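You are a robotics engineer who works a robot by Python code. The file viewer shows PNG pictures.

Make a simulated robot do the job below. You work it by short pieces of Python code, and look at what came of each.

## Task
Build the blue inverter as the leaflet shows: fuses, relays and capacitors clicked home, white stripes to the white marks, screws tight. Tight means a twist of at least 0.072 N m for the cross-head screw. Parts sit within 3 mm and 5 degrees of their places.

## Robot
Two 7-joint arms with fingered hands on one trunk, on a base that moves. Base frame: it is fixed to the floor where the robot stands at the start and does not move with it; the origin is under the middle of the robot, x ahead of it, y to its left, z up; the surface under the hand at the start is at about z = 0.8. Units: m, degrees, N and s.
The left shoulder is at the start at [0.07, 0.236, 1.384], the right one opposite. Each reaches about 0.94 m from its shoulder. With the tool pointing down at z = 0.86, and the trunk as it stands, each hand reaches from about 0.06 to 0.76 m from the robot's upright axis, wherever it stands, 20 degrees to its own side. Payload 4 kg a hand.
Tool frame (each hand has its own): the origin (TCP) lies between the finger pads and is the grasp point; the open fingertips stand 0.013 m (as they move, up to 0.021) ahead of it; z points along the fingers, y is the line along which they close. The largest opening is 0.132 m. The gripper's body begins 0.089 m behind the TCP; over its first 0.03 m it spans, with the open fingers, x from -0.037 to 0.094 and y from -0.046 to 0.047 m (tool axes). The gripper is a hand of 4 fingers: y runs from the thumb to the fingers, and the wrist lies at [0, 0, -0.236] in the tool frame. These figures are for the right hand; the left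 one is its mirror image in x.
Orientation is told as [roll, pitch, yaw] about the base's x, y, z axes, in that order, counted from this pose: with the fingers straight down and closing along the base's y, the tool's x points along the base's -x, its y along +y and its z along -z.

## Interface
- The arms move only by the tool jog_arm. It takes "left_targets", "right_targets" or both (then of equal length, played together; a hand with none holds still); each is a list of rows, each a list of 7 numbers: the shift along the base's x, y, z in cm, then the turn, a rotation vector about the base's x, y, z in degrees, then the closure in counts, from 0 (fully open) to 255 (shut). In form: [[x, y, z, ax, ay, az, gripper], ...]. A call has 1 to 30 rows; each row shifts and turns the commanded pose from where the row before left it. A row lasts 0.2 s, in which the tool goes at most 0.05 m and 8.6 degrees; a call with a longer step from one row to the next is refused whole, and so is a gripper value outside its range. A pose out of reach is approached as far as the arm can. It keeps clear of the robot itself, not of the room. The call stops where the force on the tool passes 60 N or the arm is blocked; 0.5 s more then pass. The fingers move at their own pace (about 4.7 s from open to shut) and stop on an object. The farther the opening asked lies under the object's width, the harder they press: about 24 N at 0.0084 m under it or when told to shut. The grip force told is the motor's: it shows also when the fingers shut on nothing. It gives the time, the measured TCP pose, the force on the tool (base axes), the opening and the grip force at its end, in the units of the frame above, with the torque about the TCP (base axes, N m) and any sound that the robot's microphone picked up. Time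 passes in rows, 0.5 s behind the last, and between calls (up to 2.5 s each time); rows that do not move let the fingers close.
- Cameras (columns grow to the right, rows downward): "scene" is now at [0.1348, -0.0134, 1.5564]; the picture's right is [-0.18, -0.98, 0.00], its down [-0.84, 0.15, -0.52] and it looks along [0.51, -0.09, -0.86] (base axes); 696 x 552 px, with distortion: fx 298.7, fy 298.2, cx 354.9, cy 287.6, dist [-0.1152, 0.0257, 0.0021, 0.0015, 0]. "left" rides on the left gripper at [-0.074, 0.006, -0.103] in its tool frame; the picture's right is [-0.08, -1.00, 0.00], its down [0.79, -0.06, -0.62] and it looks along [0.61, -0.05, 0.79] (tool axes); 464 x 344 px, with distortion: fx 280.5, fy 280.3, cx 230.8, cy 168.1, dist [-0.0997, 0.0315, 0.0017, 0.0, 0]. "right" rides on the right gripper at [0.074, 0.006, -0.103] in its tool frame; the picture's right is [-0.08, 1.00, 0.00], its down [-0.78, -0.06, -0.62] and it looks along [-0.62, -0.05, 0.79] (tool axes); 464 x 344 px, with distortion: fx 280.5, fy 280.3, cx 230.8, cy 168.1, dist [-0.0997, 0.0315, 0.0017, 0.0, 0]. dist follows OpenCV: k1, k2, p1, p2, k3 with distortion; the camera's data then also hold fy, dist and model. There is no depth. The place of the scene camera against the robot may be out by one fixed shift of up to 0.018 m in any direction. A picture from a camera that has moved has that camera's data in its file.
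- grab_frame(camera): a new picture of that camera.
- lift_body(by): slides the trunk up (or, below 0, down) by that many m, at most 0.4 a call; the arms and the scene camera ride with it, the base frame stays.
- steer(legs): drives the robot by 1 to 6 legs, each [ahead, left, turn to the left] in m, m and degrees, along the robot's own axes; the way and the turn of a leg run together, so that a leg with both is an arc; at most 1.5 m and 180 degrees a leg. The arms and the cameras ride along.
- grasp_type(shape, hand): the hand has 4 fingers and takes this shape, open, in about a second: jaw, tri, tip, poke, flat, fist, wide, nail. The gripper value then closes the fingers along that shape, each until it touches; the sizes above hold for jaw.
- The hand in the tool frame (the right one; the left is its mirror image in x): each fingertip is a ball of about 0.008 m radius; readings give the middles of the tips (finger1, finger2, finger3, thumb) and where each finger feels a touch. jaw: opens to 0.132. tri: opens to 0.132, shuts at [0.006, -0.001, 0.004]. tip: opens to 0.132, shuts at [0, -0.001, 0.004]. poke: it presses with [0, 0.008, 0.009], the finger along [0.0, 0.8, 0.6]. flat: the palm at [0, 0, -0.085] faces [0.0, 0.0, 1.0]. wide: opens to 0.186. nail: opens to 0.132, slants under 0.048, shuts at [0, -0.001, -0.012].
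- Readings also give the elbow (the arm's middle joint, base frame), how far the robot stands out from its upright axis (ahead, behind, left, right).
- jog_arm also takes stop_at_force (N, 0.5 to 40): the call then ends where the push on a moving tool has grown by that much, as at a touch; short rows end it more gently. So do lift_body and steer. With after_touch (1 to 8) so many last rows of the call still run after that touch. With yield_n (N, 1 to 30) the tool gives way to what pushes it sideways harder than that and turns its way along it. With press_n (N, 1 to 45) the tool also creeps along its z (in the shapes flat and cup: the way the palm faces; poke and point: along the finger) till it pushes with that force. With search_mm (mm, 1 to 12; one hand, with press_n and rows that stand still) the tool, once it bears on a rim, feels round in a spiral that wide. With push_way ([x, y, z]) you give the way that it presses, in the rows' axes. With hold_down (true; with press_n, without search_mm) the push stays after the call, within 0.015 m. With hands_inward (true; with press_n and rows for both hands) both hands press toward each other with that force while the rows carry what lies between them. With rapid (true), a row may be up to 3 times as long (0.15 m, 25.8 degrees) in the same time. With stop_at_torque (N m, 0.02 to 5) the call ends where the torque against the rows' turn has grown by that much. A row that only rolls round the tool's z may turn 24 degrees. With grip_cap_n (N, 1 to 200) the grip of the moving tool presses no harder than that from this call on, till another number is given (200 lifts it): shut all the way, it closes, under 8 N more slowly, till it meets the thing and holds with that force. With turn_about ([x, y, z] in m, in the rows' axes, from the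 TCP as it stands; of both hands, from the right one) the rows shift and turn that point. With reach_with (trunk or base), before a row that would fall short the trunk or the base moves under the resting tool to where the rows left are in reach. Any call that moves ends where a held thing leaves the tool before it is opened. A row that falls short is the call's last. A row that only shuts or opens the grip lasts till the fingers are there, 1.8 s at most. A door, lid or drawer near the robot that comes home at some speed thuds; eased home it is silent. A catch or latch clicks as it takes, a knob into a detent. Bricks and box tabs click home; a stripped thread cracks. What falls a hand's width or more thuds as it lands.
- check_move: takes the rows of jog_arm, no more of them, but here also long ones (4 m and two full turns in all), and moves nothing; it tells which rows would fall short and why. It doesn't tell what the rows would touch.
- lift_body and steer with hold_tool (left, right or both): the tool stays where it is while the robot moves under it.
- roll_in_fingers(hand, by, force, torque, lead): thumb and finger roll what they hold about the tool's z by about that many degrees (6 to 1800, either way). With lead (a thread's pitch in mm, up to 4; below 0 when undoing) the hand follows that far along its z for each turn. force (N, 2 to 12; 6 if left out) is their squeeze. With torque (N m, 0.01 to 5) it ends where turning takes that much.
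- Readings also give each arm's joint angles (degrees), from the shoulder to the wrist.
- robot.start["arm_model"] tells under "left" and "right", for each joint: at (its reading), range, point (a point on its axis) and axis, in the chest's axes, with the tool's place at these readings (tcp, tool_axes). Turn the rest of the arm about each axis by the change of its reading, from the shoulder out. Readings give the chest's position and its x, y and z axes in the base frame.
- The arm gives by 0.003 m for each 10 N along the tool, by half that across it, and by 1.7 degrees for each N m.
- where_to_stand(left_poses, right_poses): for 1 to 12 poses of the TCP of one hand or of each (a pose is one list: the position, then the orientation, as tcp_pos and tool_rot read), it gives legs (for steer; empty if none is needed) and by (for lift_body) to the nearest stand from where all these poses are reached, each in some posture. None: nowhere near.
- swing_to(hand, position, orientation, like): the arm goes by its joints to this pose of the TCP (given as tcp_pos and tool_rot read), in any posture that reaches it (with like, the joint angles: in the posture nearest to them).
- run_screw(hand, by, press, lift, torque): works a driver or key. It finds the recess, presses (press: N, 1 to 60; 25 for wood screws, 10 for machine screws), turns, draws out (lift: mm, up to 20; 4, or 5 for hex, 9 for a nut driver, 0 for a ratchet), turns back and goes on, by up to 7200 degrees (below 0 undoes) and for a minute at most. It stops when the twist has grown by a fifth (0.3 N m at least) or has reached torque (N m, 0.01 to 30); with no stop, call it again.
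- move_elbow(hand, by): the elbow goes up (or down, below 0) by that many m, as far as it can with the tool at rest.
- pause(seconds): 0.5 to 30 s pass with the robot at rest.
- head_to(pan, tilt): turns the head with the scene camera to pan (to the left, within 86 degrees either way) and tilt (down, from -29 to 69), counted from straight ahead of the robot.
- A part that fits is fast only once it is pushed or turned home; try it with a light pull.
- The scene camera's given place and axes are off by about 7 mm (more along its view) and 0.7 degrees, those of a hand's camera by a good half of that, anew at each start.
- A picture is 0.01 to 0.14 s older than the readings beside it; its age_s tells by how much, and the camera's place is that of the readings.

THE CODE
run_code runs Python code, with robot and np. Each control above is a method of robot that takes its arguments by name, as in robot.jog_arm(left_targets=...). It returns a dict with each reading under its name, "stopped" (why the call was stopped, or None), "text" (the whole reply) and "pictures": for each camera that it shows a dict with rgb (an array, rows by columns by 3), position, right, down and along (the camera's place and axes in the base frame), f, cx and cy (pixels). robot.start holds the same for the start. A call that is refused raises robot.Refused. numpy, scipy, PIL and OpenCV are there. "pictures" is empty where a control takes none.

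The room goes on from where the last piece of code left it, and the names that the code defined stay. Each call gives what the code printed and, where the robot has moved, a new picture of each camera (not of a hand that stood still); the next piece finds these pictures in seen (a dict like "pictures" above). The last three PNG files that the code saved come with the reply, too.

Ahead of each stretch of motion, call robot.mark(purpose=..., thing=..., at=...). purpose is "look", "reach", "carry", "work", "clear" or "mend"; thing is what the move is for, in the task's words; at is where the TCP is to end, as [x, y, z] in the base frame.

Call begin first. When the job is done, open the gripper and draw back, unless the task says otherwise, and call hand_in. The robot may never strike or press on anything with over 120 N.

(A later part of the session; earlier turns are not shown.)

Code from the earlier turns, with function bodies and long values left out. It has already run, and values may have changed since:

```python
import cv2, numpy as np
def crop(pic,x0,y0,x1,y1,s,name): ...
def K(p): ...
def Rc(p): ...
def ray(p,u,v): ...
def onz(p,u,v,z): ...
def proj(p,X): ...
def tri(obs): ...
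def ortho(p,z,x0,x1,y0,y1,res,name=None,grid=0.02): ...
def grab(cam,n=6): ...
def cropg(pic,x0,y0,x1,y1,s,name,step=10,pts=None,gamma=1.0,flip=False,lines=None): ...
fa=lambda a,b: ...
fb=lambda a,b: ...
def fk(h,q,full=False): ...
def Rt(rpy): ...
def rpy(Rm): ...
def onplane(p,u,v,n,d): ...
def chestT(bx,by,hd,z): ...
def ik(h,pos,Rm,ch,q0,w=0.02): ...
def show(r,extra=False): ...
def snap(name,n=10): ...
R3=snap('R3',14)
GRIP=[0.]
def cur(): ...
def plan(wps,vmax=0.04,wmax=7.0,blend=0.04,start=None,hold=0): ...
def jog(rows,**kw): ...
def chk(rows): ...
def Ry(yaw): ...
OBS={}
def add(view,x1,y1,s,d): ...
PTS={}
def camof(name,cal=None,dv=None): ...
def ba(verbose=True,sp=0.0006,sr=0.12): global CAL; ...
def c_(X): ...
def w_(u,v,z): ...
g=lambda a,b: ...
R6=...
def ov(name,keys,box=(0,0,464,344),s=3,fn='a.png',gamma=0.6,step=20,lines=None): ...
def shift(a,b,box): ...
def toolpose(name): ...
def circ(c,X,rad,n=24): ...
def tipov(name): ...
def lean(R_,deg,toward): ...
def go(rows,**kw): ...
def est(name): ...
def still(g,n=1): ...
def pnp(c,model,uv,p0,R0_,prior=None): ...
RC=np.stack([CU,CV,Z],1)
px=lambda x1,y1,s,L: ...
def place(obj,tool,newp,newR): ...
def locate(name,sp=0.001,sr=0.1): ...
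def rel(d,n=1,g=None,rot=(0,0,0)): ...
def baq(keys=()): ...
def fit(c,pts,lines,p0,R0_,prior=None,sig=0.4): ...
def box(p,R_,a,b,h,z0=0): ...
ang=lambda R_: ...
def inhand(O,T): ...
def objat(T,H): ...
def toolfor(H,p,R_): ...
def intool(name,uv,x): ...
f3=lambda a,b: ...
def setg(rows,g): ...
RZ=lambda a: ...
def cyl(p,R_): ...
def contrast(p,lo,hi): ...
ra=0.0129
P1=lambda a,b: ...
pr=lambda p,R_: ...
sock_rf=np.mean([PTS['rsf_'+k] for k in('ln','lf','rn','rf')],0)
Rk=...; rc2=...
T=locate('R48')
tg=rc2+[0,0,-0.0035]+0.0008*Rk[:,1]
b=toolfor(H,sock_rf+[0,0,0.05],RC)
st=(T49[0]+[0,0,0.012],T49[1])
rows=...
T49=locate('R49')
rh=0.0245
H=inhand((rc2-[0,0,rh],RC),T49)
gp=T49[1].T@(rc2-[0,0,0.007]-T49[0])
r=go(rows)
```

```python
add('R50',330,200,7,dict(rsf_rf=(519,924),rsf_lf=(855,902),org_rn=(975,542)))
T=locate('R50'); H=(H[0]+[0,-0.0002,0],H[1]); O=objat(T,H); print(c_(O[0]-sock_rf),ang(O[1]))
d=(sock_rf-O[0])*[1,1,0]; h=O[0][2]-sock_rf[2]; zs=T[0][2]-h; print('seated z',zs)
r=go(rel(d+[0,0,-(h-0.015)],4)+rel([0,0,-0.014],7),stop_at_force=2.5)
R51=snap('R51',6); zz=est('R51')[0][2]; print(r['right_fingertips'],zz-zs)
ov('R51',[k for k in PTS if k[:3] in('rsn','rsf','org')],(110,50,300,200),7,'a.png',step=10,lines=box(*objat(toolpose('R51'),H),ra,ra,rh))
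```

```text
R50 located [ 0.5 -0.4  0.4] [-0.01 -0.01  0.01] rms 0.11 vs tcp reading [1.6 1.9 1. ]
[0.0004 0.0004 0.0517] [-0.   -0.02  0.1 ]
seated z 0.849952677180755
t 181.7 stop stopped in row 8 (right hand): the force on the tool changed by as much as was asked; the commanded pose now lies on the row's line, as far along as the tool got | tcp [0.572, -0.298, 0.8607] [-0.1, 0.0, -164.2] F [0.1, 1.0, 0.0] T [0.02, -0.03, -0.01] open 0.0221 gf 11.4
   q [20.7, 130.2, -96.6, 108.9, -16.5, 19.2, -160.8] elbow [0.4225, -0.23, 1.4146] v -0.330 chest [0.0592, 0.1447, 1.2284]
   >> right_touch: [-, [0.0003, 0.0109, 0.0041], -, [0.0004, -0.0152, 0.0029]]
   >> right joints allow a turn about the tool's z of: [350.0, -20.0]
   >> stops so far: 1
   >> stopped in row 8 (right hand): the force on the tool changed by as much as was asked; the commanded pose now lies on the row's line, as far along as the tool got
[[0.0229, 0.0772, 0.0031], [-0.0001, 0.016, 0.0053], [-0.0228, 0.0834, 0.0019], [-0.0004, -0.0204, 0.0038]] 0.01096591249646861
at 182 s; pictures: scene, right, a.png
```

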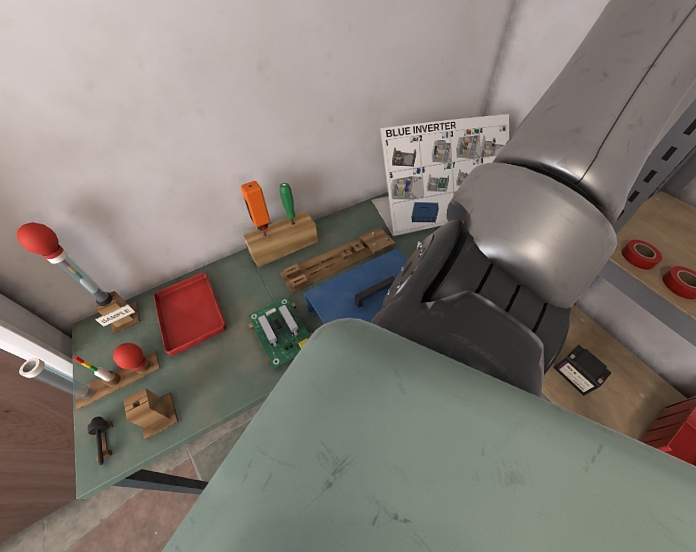

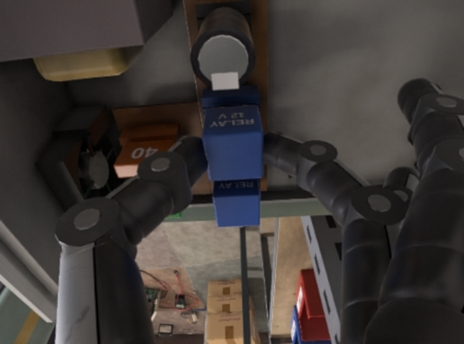

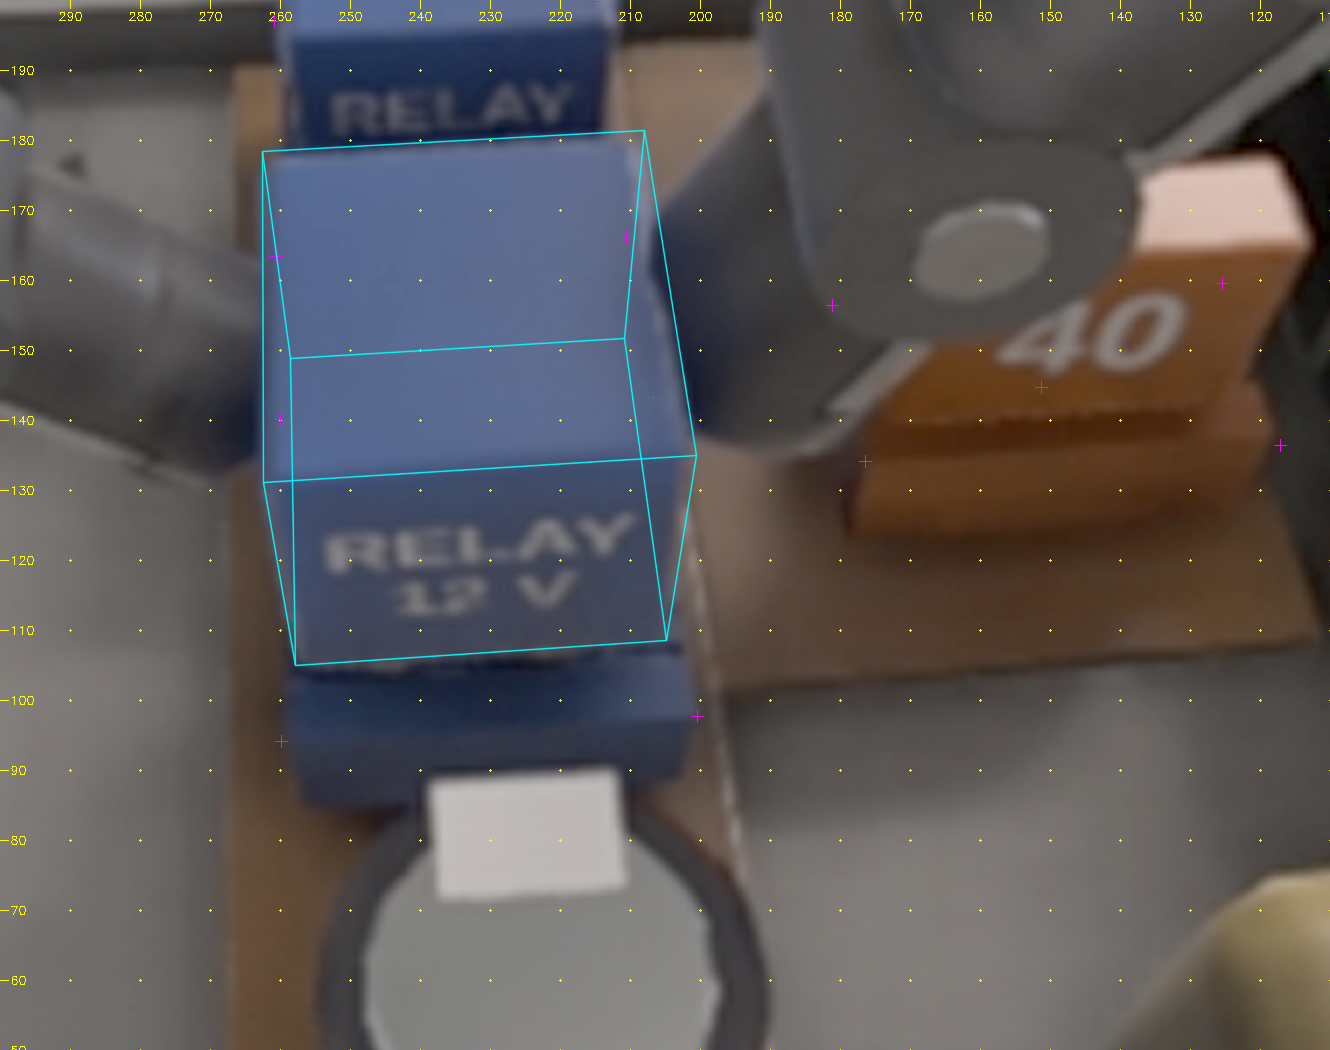

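```python
robot.mark(purpose='work',thing='second relay',at=[float(sock_rf[0]),float(sock_rf[1]),0.849])
r=jog(still(255,8),press_n=19,search_mm=2,push_way=[0,0,-1])
R52=snap('R52',6); print(r['right_fingertips'])
ov('R52',[k for k in PTS if k[:3] in('rsn','rsf')],(110,50,300,210),7,'a.png',step=10,lines=box(sock_rf,RC,ra,ra,rh))
cropg(R3,210,0,330,80,10,'b.png',10,gamma=0.6,flip=True)
cropg(R6,275,215,375,290,12,'c.png',10,gamma=0.7,flip=True)
```

```text
t 186.5 stop stopped in row 8 (right hand): it sank and bears again, or is held from two sides; the commanded pose is now the measured one | tcp [0.5713, -0.2989, 0.8501] [0.7, 0.4, -164.3] F [-2.1, 0.7, 6.1] T [-0.06, 0.03, 0.01] open 0.0239 gf 12.1
   q [20.6, 128.8, -97.1, 108.8, -15.6, 17.3, -160.3] elbow [0.4268, -0.2284, 1.4111] v -0.329 chest [0.0582, 0.1444, 1.2279]
   >> right_mean force: [0.4, 0.04, 7.55]
   >> right_touch: [-, [-0.0006, 0.0122, 0.0047], -, [0.0001, -0.0138, 0.0027]]
   >> right joints allow a turn about the tool's z of: [360.0, -20.0]
   >> the right tool went since the first touch: [0.0008, 0.0004, -0.0084]
   >> heard: snap
   >> stops so far: 1
   >> stopped in row 8 (right hand): it sank and bears again, or is held from two sides; the commanded pose is now the measured one
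[[0.0229, 0.0772, 0.0031], [-0.0001, 0.016, 0.0053], [-0.0228, 0.0834, 0.0019], [-0.0004, -0.0204, 0.0038]]
at 187 s; pictures: scene, right, a.png, b.png, c.png
```

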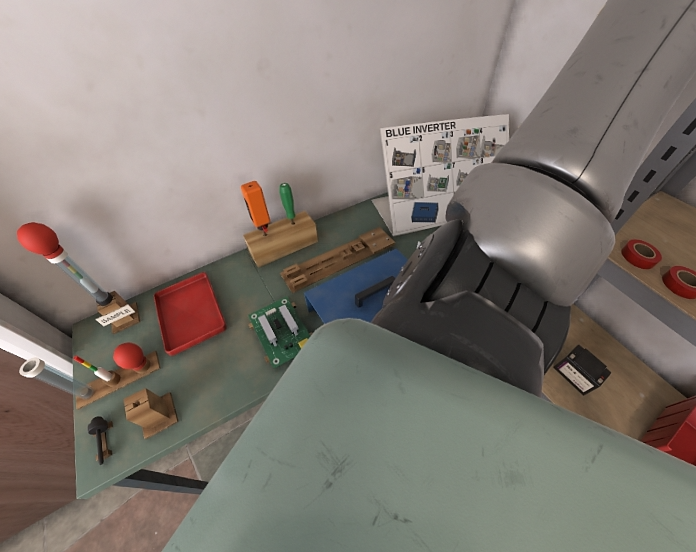

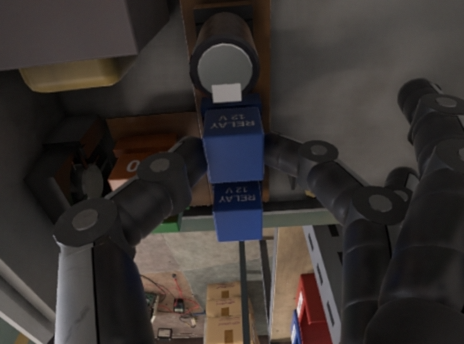

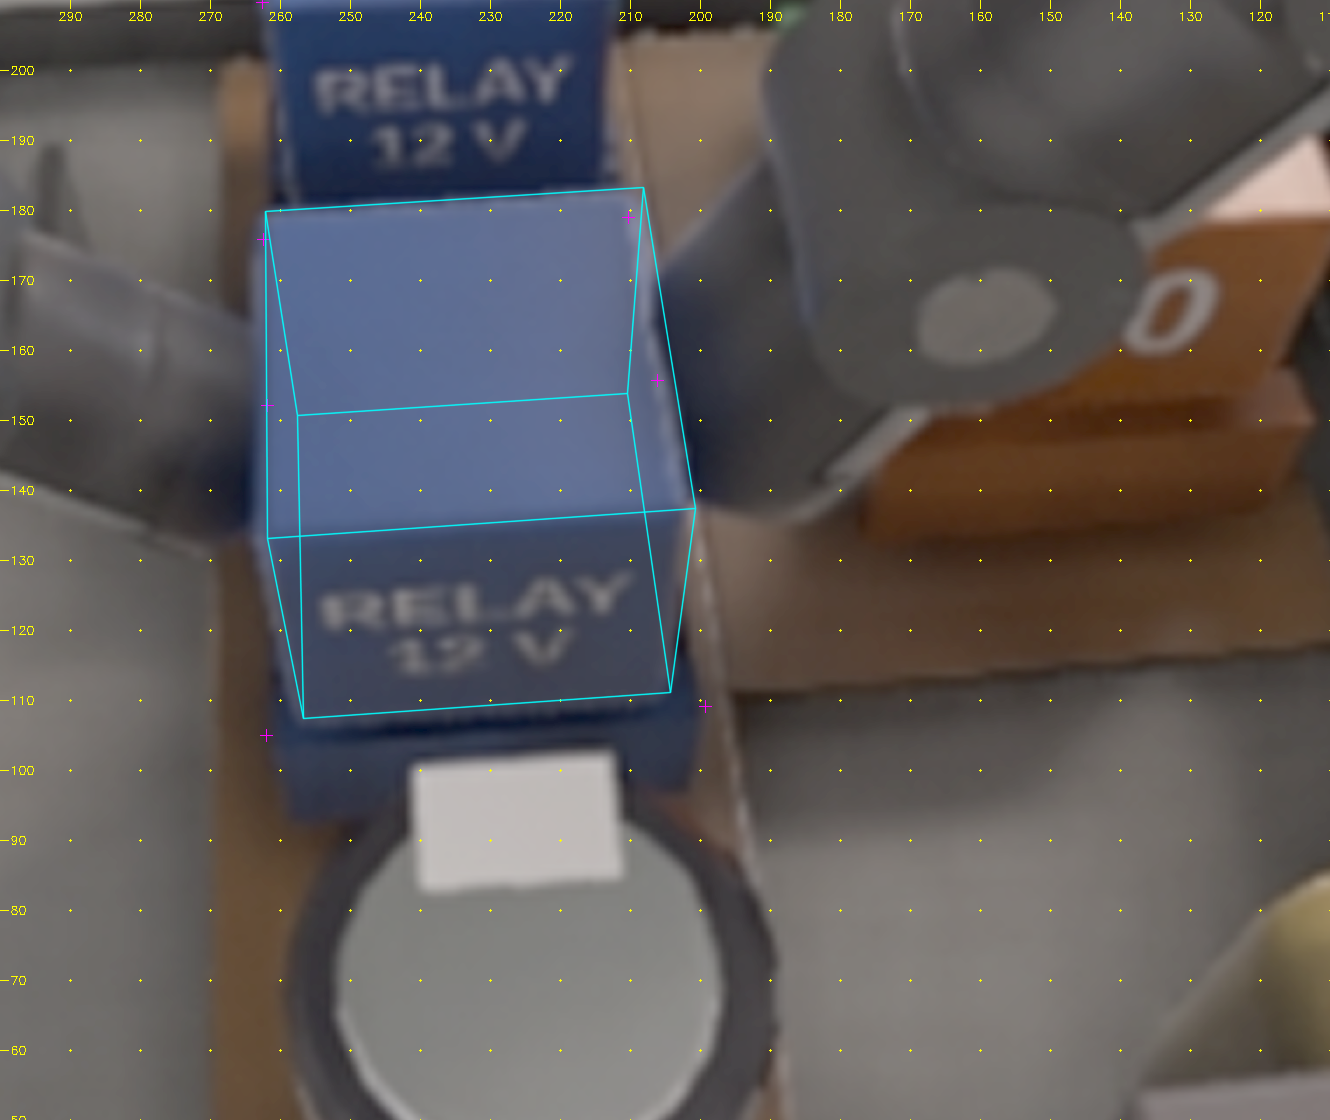

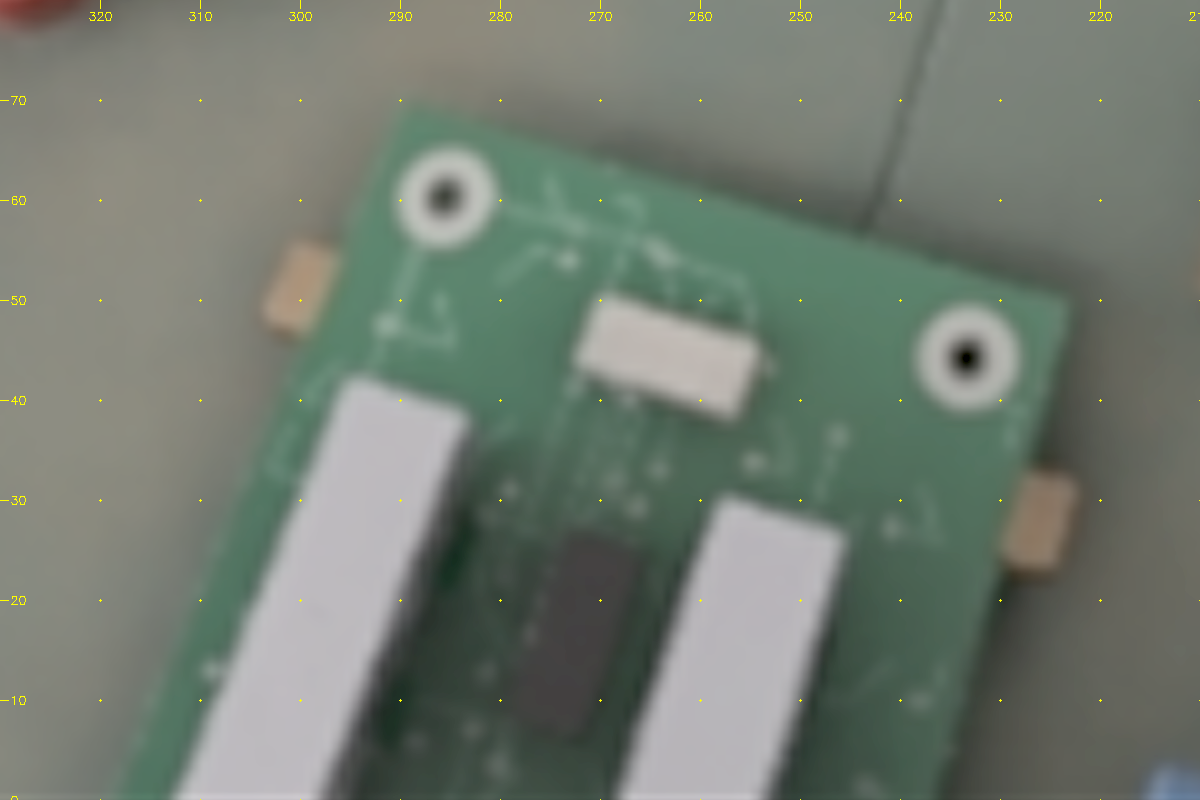

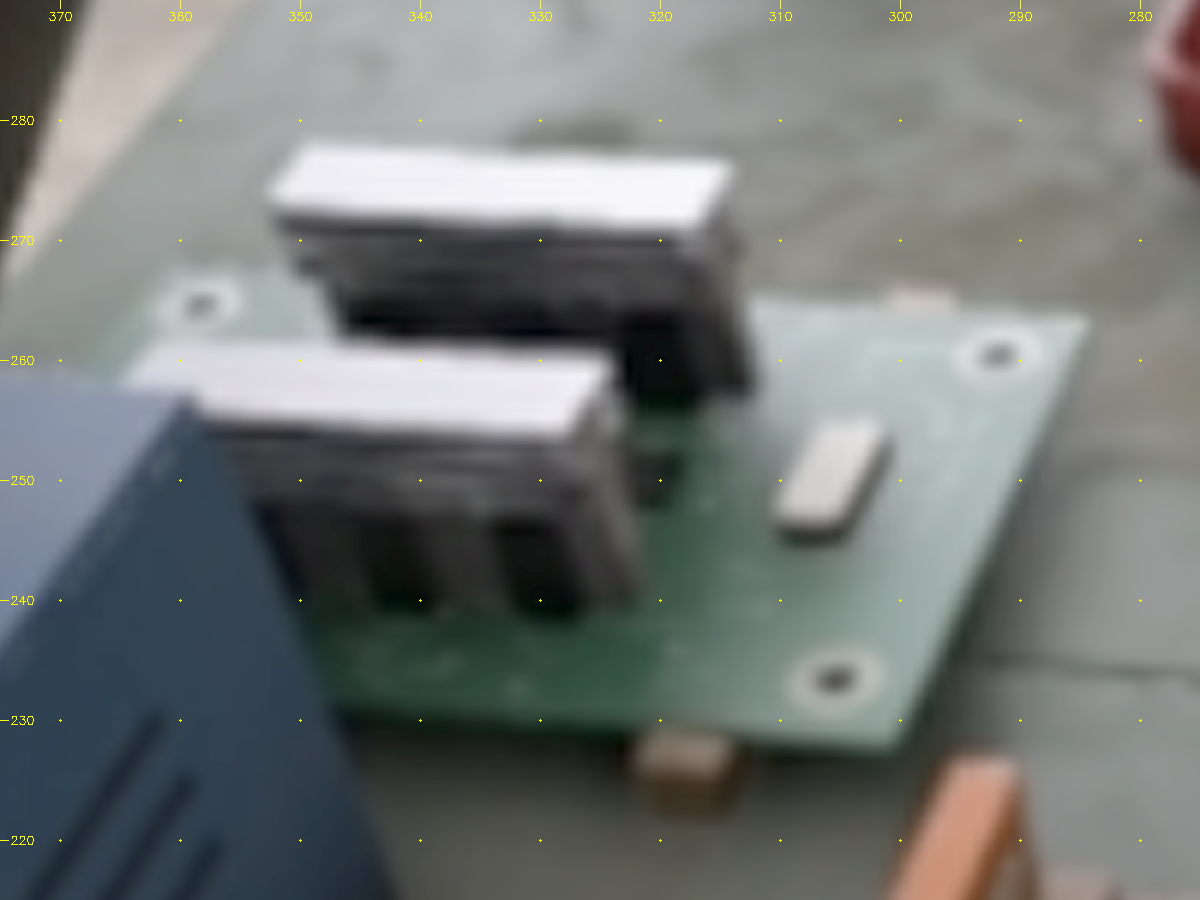

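```python
r=jog(rel([0,0,0.005],2)+still(255,2))
if r['right_mean force'][2]<-0.8 and 'heard' not in r:
    robot.mark(purpose='clear',thing='second relay',at=[0.571,-0.298,0.95])
    r=jog(still(188,1)); print(r['right_fingertips'])
add('R3',330,80,10,dict(bh_fl=(446,197),bh_fr=(967,357),b_fl=(409,100),b_fr=(1073,298),hl_fl=(345,374),hl_fr=(472,414),hr_fl=(722,493),hr_fr=(849,534)))
add('R6',375,290,12,dict(bh_fl=(997,355),bh_fr=(834,679),bh_nl=(201,304),b_fl=(1091,316),b_fr=(897,747),hl_fl=(735,161),hl_fr=(695,229),hl_nr=(266,205),hl_nl=(305,143),hr_fl=(613,355),hr_fr=(566,438),hr_nl=(160,339),lid_flt=(192,393)))
baq(['bh','b_','hl','hr','so_'])
c=camof('R6')
for k,z in dict(bh_nl=PTS['bh_fl'][2],hl_nr=PTS['hl_fr'][2],hl_nl=PTS['hl_fr'][2],hr_nl=PTS['hl_fr'][2]).items(): print(k,c_(onz(c,*OBS[('R6',k)],z)))
print('so_fr',c_(onz(camof('R0'),*OBS[('R0','so_fr')],PTS['so_fl'][2])))
c=camof('R0')
print('right wall base',[c_(onz(c,*fa(*ab),0.812)) for ab in [(1000,445),(1090,595)]])
ov('R4',['so_fl','so_nl'],(0,30,200,240),6,'a.png',step=10)
ov('R48',[],(0,150,110,300),8,'b.png',step=10)
ov('R43',[],(285,180,385,290),10,'c.png',step=10)
```

```text
t 187.5 stop None | tcp [0.5718, -0.2988, 0.8521] [0.5, 0.3, -164.1] F [-2.0, 0.9, -4.2] T [-0.01, 0.02, 0.04] open 0.0215 gf 11.2
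   q [20.5, 129.2, -97.0, 108.9, -15.6, 17.6, -160.4] elbow [0.4279, -0.2279, 1.4078] v -0.329 chest [0.0598, 0.1435, 1.2283]
   >> right_mean force: [-1.52, 0.77, -4.03]
   >> right_touch: [-, [0.0, 0.0109, 0.0057], -, [0.0001, -0.015, 0.0039]]
   >> right joints allow a turn about the tool's z of: [360.0, -20.0]
   >> stops so far: 1
t 189.9 stop None | tcp [0.5715, -0.2985, 0.852] [0.5, 0.4, -164.2] F [-0.1, 0.0, -0.4] T [0.0, 0.01, -0.01] open 0.0339 gf 0.2
   q [20.5, 129.1, -97.1, 109.0, -15.5, 17.5, -160.3] elbow [0.4279, -0.2279, 1.4078] v -0.329 chest [0.0596, 0.1437, 1.2283]
   >> right_mean force: [-0.14, 0.6, -0.72]
   >> right joints allow a turn about the tool's z of: [360.0, -20.0]
   >> stops so far: 1
[[0.0228, 0.1013, -0.0112], [0.0004, 0.0247, 0.0046], [-0.0225, 0.1021, -0.011], [0.0002, -0.0274, 0.0043]]
CAL mm [-2.9825 -0.4828 -1.011 ] +- [0.333  1.3403 1.6952] deg [-0.3788  0.1544  0.0263] +- [0.0712 0.0746 0.0757]
so_fl [ 0.6687 -0.3188  0.8251] [ 0.5591 -0.4859  0.8251]
so_nl [ 0.5382 -0.3552  0.8236] [ 0.4237 -0.4861  0.8236]
bh_fr [0.6369 0.1932 0.8125] [0.6654 0.016  0.8125]
b_fl [0.6243 0.2849 0.8133] [0.6777 0.1077 0.8133]
b_fr [0.6523 0.1846 0.8115] [0.6779 0.0036 0.8115]
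bh_fl [0.6156 0.2711 0.8126] [0.6656 0.0968 0.8126]
hl_fl [0.5844 0.2571 0.8468] [0.6318 0.0916 0.8468]
hl_fr [0.5893 0.2399 0.8464] [0.632  0.0736 0.8464]
hr_fl [0.5987 0.2065 0.8474] [0.6321 0.039  0.8474]
hr_fr [0.6031 0.1898 0.846 ] [0.6319 0.0217 0.846 ]
bh_nl [0.5301 0.0978 0.8126]
hl_nr [0.564  0.0741 0.8464]
hl_nl [0.5625 0.0917 0.8464]
hr_nl [0.5636 0.0386 0.8464]
so_fr [ 0.5591 -0.5669  0.8251]
right wall base [array([ 0.5281, -0.5874,  0.812 ]), array([ 0.4579, -0.5875,  0.812 ])]
at 190 s; pictures: scene, right, a.png, b.png, c.png
```

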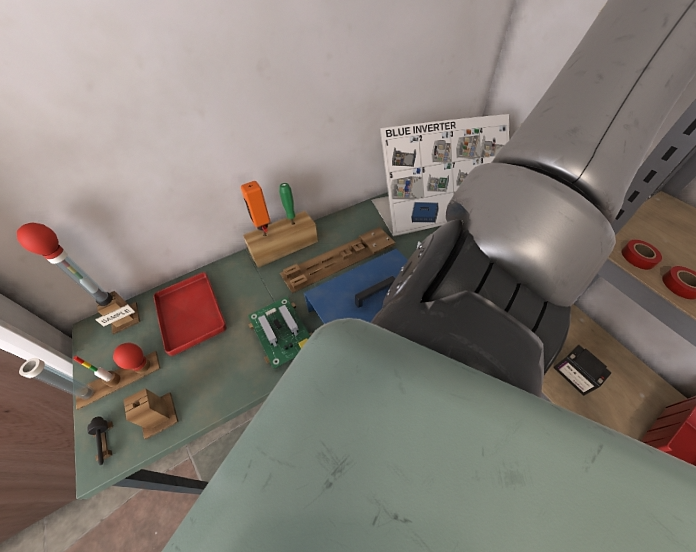

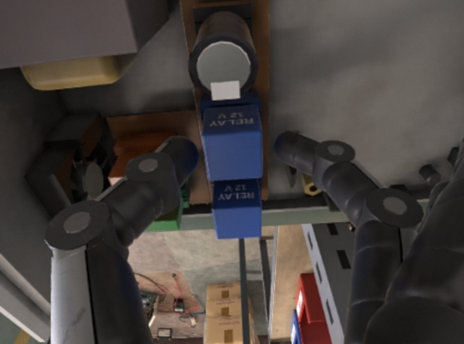

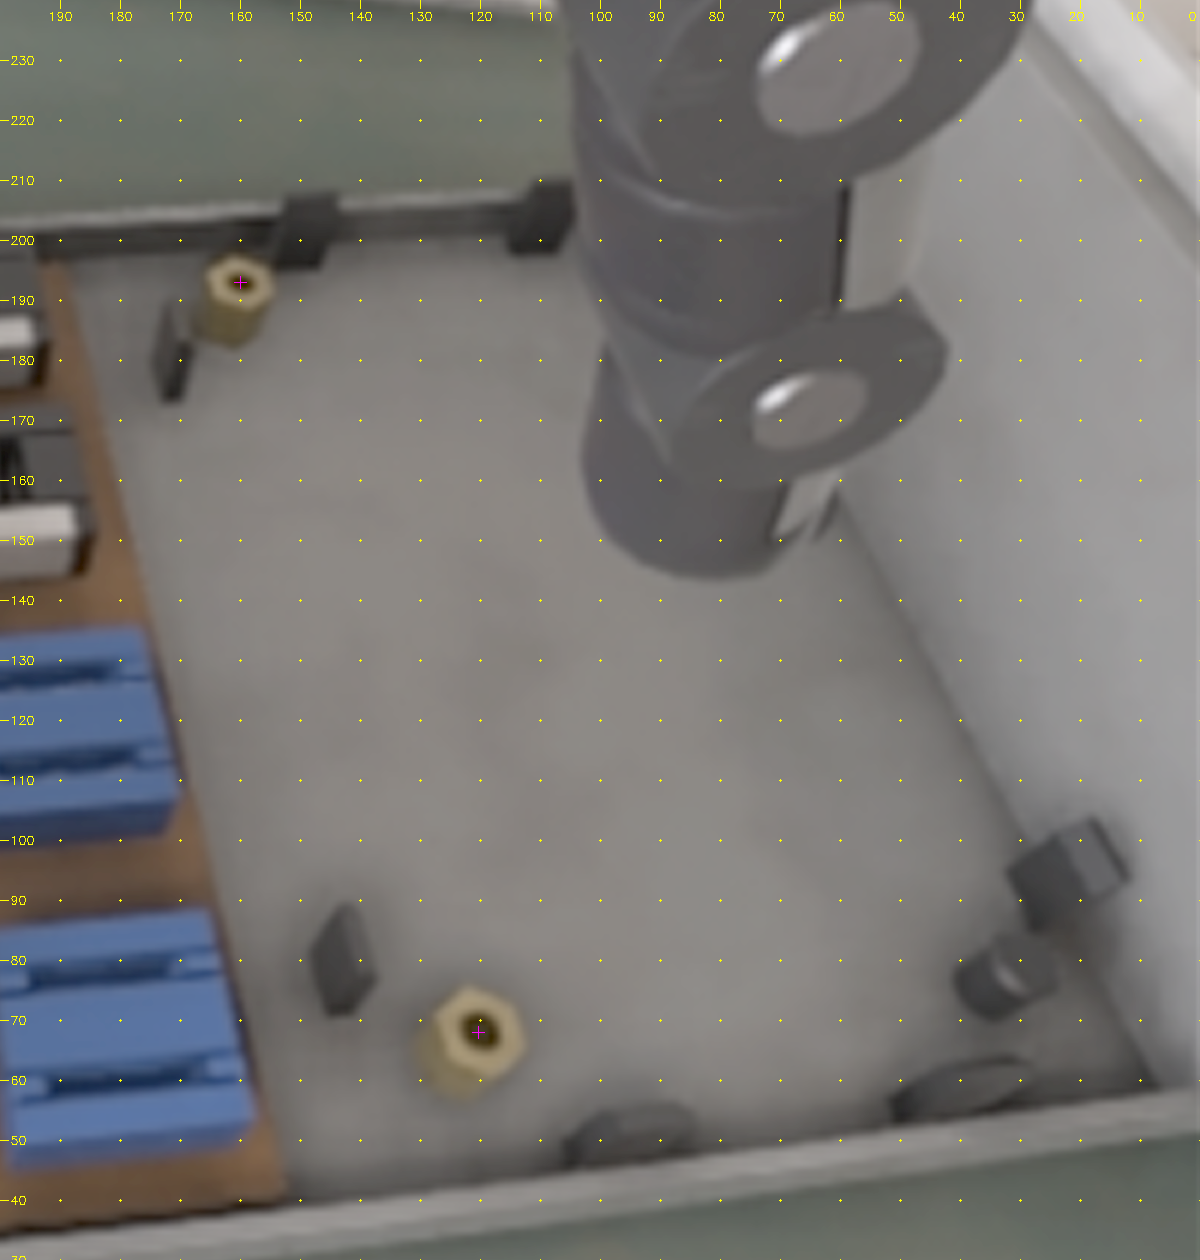

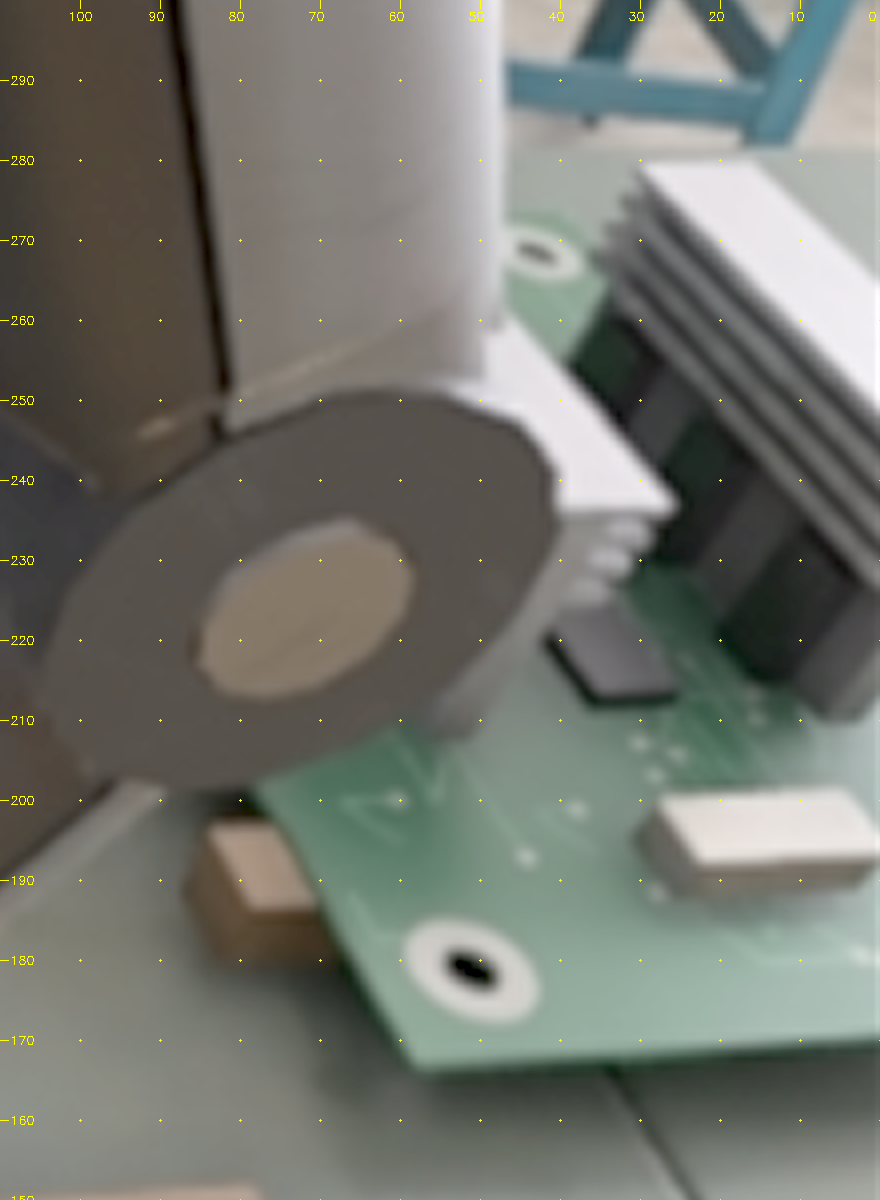

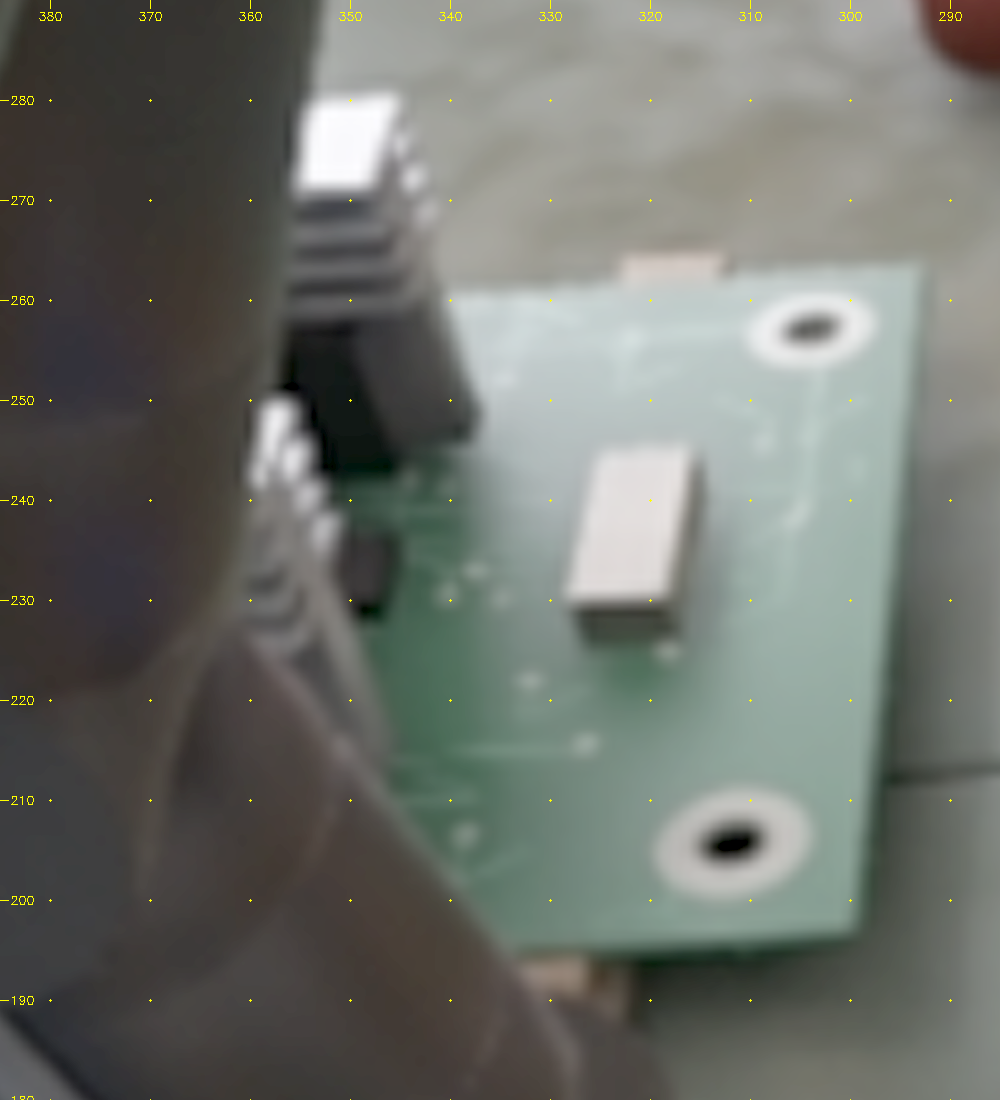

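```python
add('R43',385,290,10,dict(bh_fl=(811,329),bh_fr=(732,843),b_fl=(924,262),b_fr=(857,933),hl_fl=(403,92),hl_fr=(378,192)))
add('R48',110,300,8,dict(bh_fr=(472,970),bh_nl=(536,253),b_fr=(415,1068)))
OBS.pop(('R48','bh_nl'))
p0=cur()[0]
r=go(plan([(p0+[0,0,0.03],None,188),(p0+[0,0.0,0.10],Ry(180),150)],vmax=0.03))
R53=snap('R53',6)
hl=w_(0.5978,0.0826,0.8465)
robot.mark(purpose='reach',thing='circuit board',at=[float(hl[0]),float(hl[1]),0.842])
r=robot.grasp_type(shape='jaw',hand='right'); show(r); GRIP[0]=0
rows=setg(plan([([0.565,-0.2,0.975],Ry(140),0),([0.56,0.0,0.975],Ry(75),0),([hl[0],hl[1]-0.02,0.96],Ry(22),0),([hl[0],hl[1],0.90],Ry(15.5),0)],vmax=0.035,wmax=8.2,blend=0.04),188)
chk(rows+rel([0,0,-0.06],2))
r=go(rows)
if not r['stopped']:
    R54=snap('R54',8); print(r['right_fingertips'])
    ov('R53',[k for k in PTS if k[:3] in('so_',)],fn='a.png')
    ov('R54',[k for k in PTS if k[:2] in('bh','b_','hl','hr')],fn='b.png')
```

```text
t 191.6 stop None | tcp [0.5731, -0.2971, 0.9528] [-0.1, 0.1, 179.9] F [0.0, 0.0, 0.2] T [0.03, -0.01, 0.01] open 0.053 gf 0.1
   q [19.4, 142.9, -90.4, 112.5, -21.5, 28.6, -145.9] elbow [0.3774, -0.2003, 1.4713] v -0.290 chest [0.0594, 0.1437, 1.2283]
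   >> right joints allow a turn about the tool's z of: [330.0, -30.0]
   >> stops so far: 1
t 192.5 stop None | tcp [0.5733, -0.2971, 0.9527] [-0.1, 0.1, 180.0] F [0.4, -0.5, -0.4] T [0.0, 0.01, 0.05] open 0.1312 gf 0.0
   q [19.3, 142.9, -90.4, 112.4, -21.5, 28.6, -146.0] elbow [0.3799, -0.2003, 1.4712] v -0.290 chest [0.0595, 0.1439, 1.2283]
   >> stops so far: 1
25 rows: every row is in reach
right fingertips at the last pose, as now bent (base frame): [[0.512, 0.304, 0.835], [0.535, 0.307, 0.835], [0.556, 0.316, 0.835], [0.573, 0.169, 0.835]]
t 198.4 stop None | tcp [0.5542, 0.2384, 0.9007] [0.0, 0.0, 15.3] F [-0.4, -0.4, 0.2] T [-0.01, 0.0, -0.02] open 0.0348 gf 0.0
   q [-47.1, 135.6, 29.2, 127.7, -51.2, 7.6, 99.6] elbow [0.5869, 0.0099, 1.3837] v -0.139 chest [0.0591, 0.1465, 1.2284]
   >> right joints allow a turn about the tool's z of: [70.0, -270.0]
   >> stops so far: 1
[[0.0231, 0.0254, 0.0046], [0.0001, 0.0247, 0.0052], [-0.0229, 0.0261, 0.0043], [0.0002, -0.0269, 0.0042]]
at 198 s; pictures: scene, right, a.png, b.png
```

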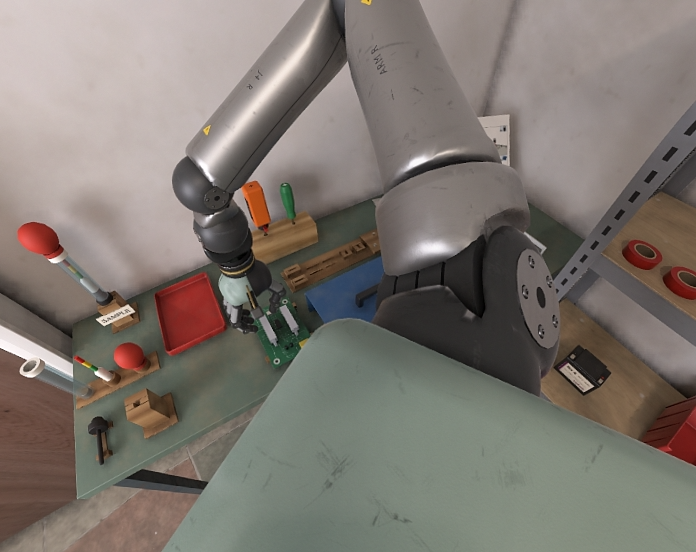

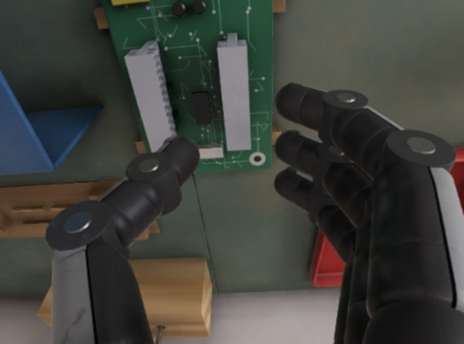

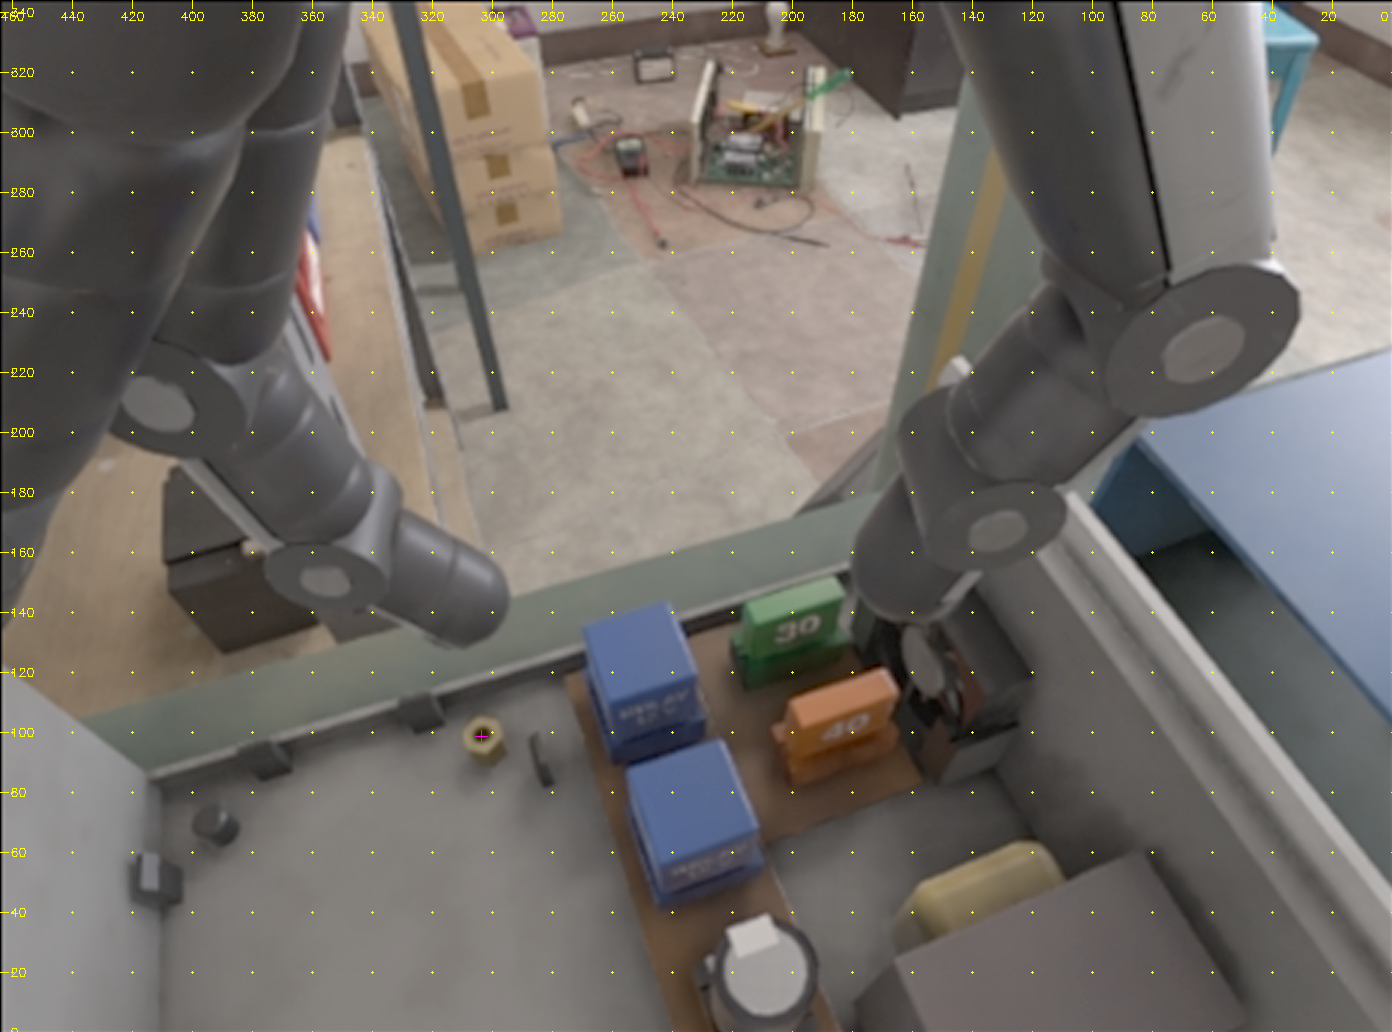

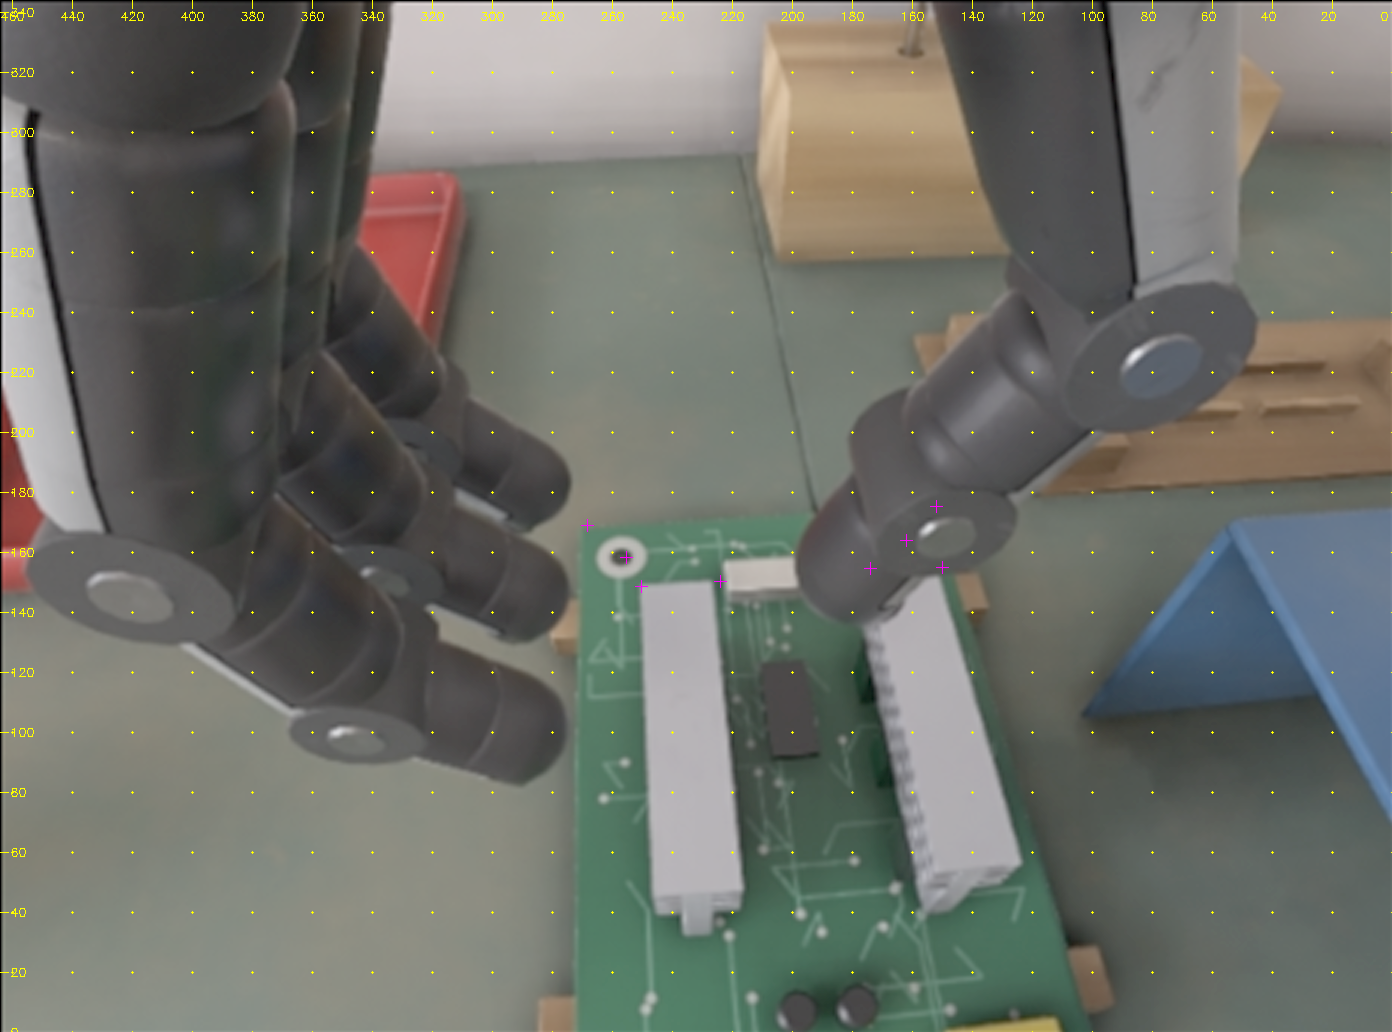

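```python
ov('R54',[],(110,10,285,175),7,'a.png',step=10)
ov('R54',[],(0,90,120,190),7,'b.png',step=10)
```

```text
at 198 s; pictures: a.png, b.png
```

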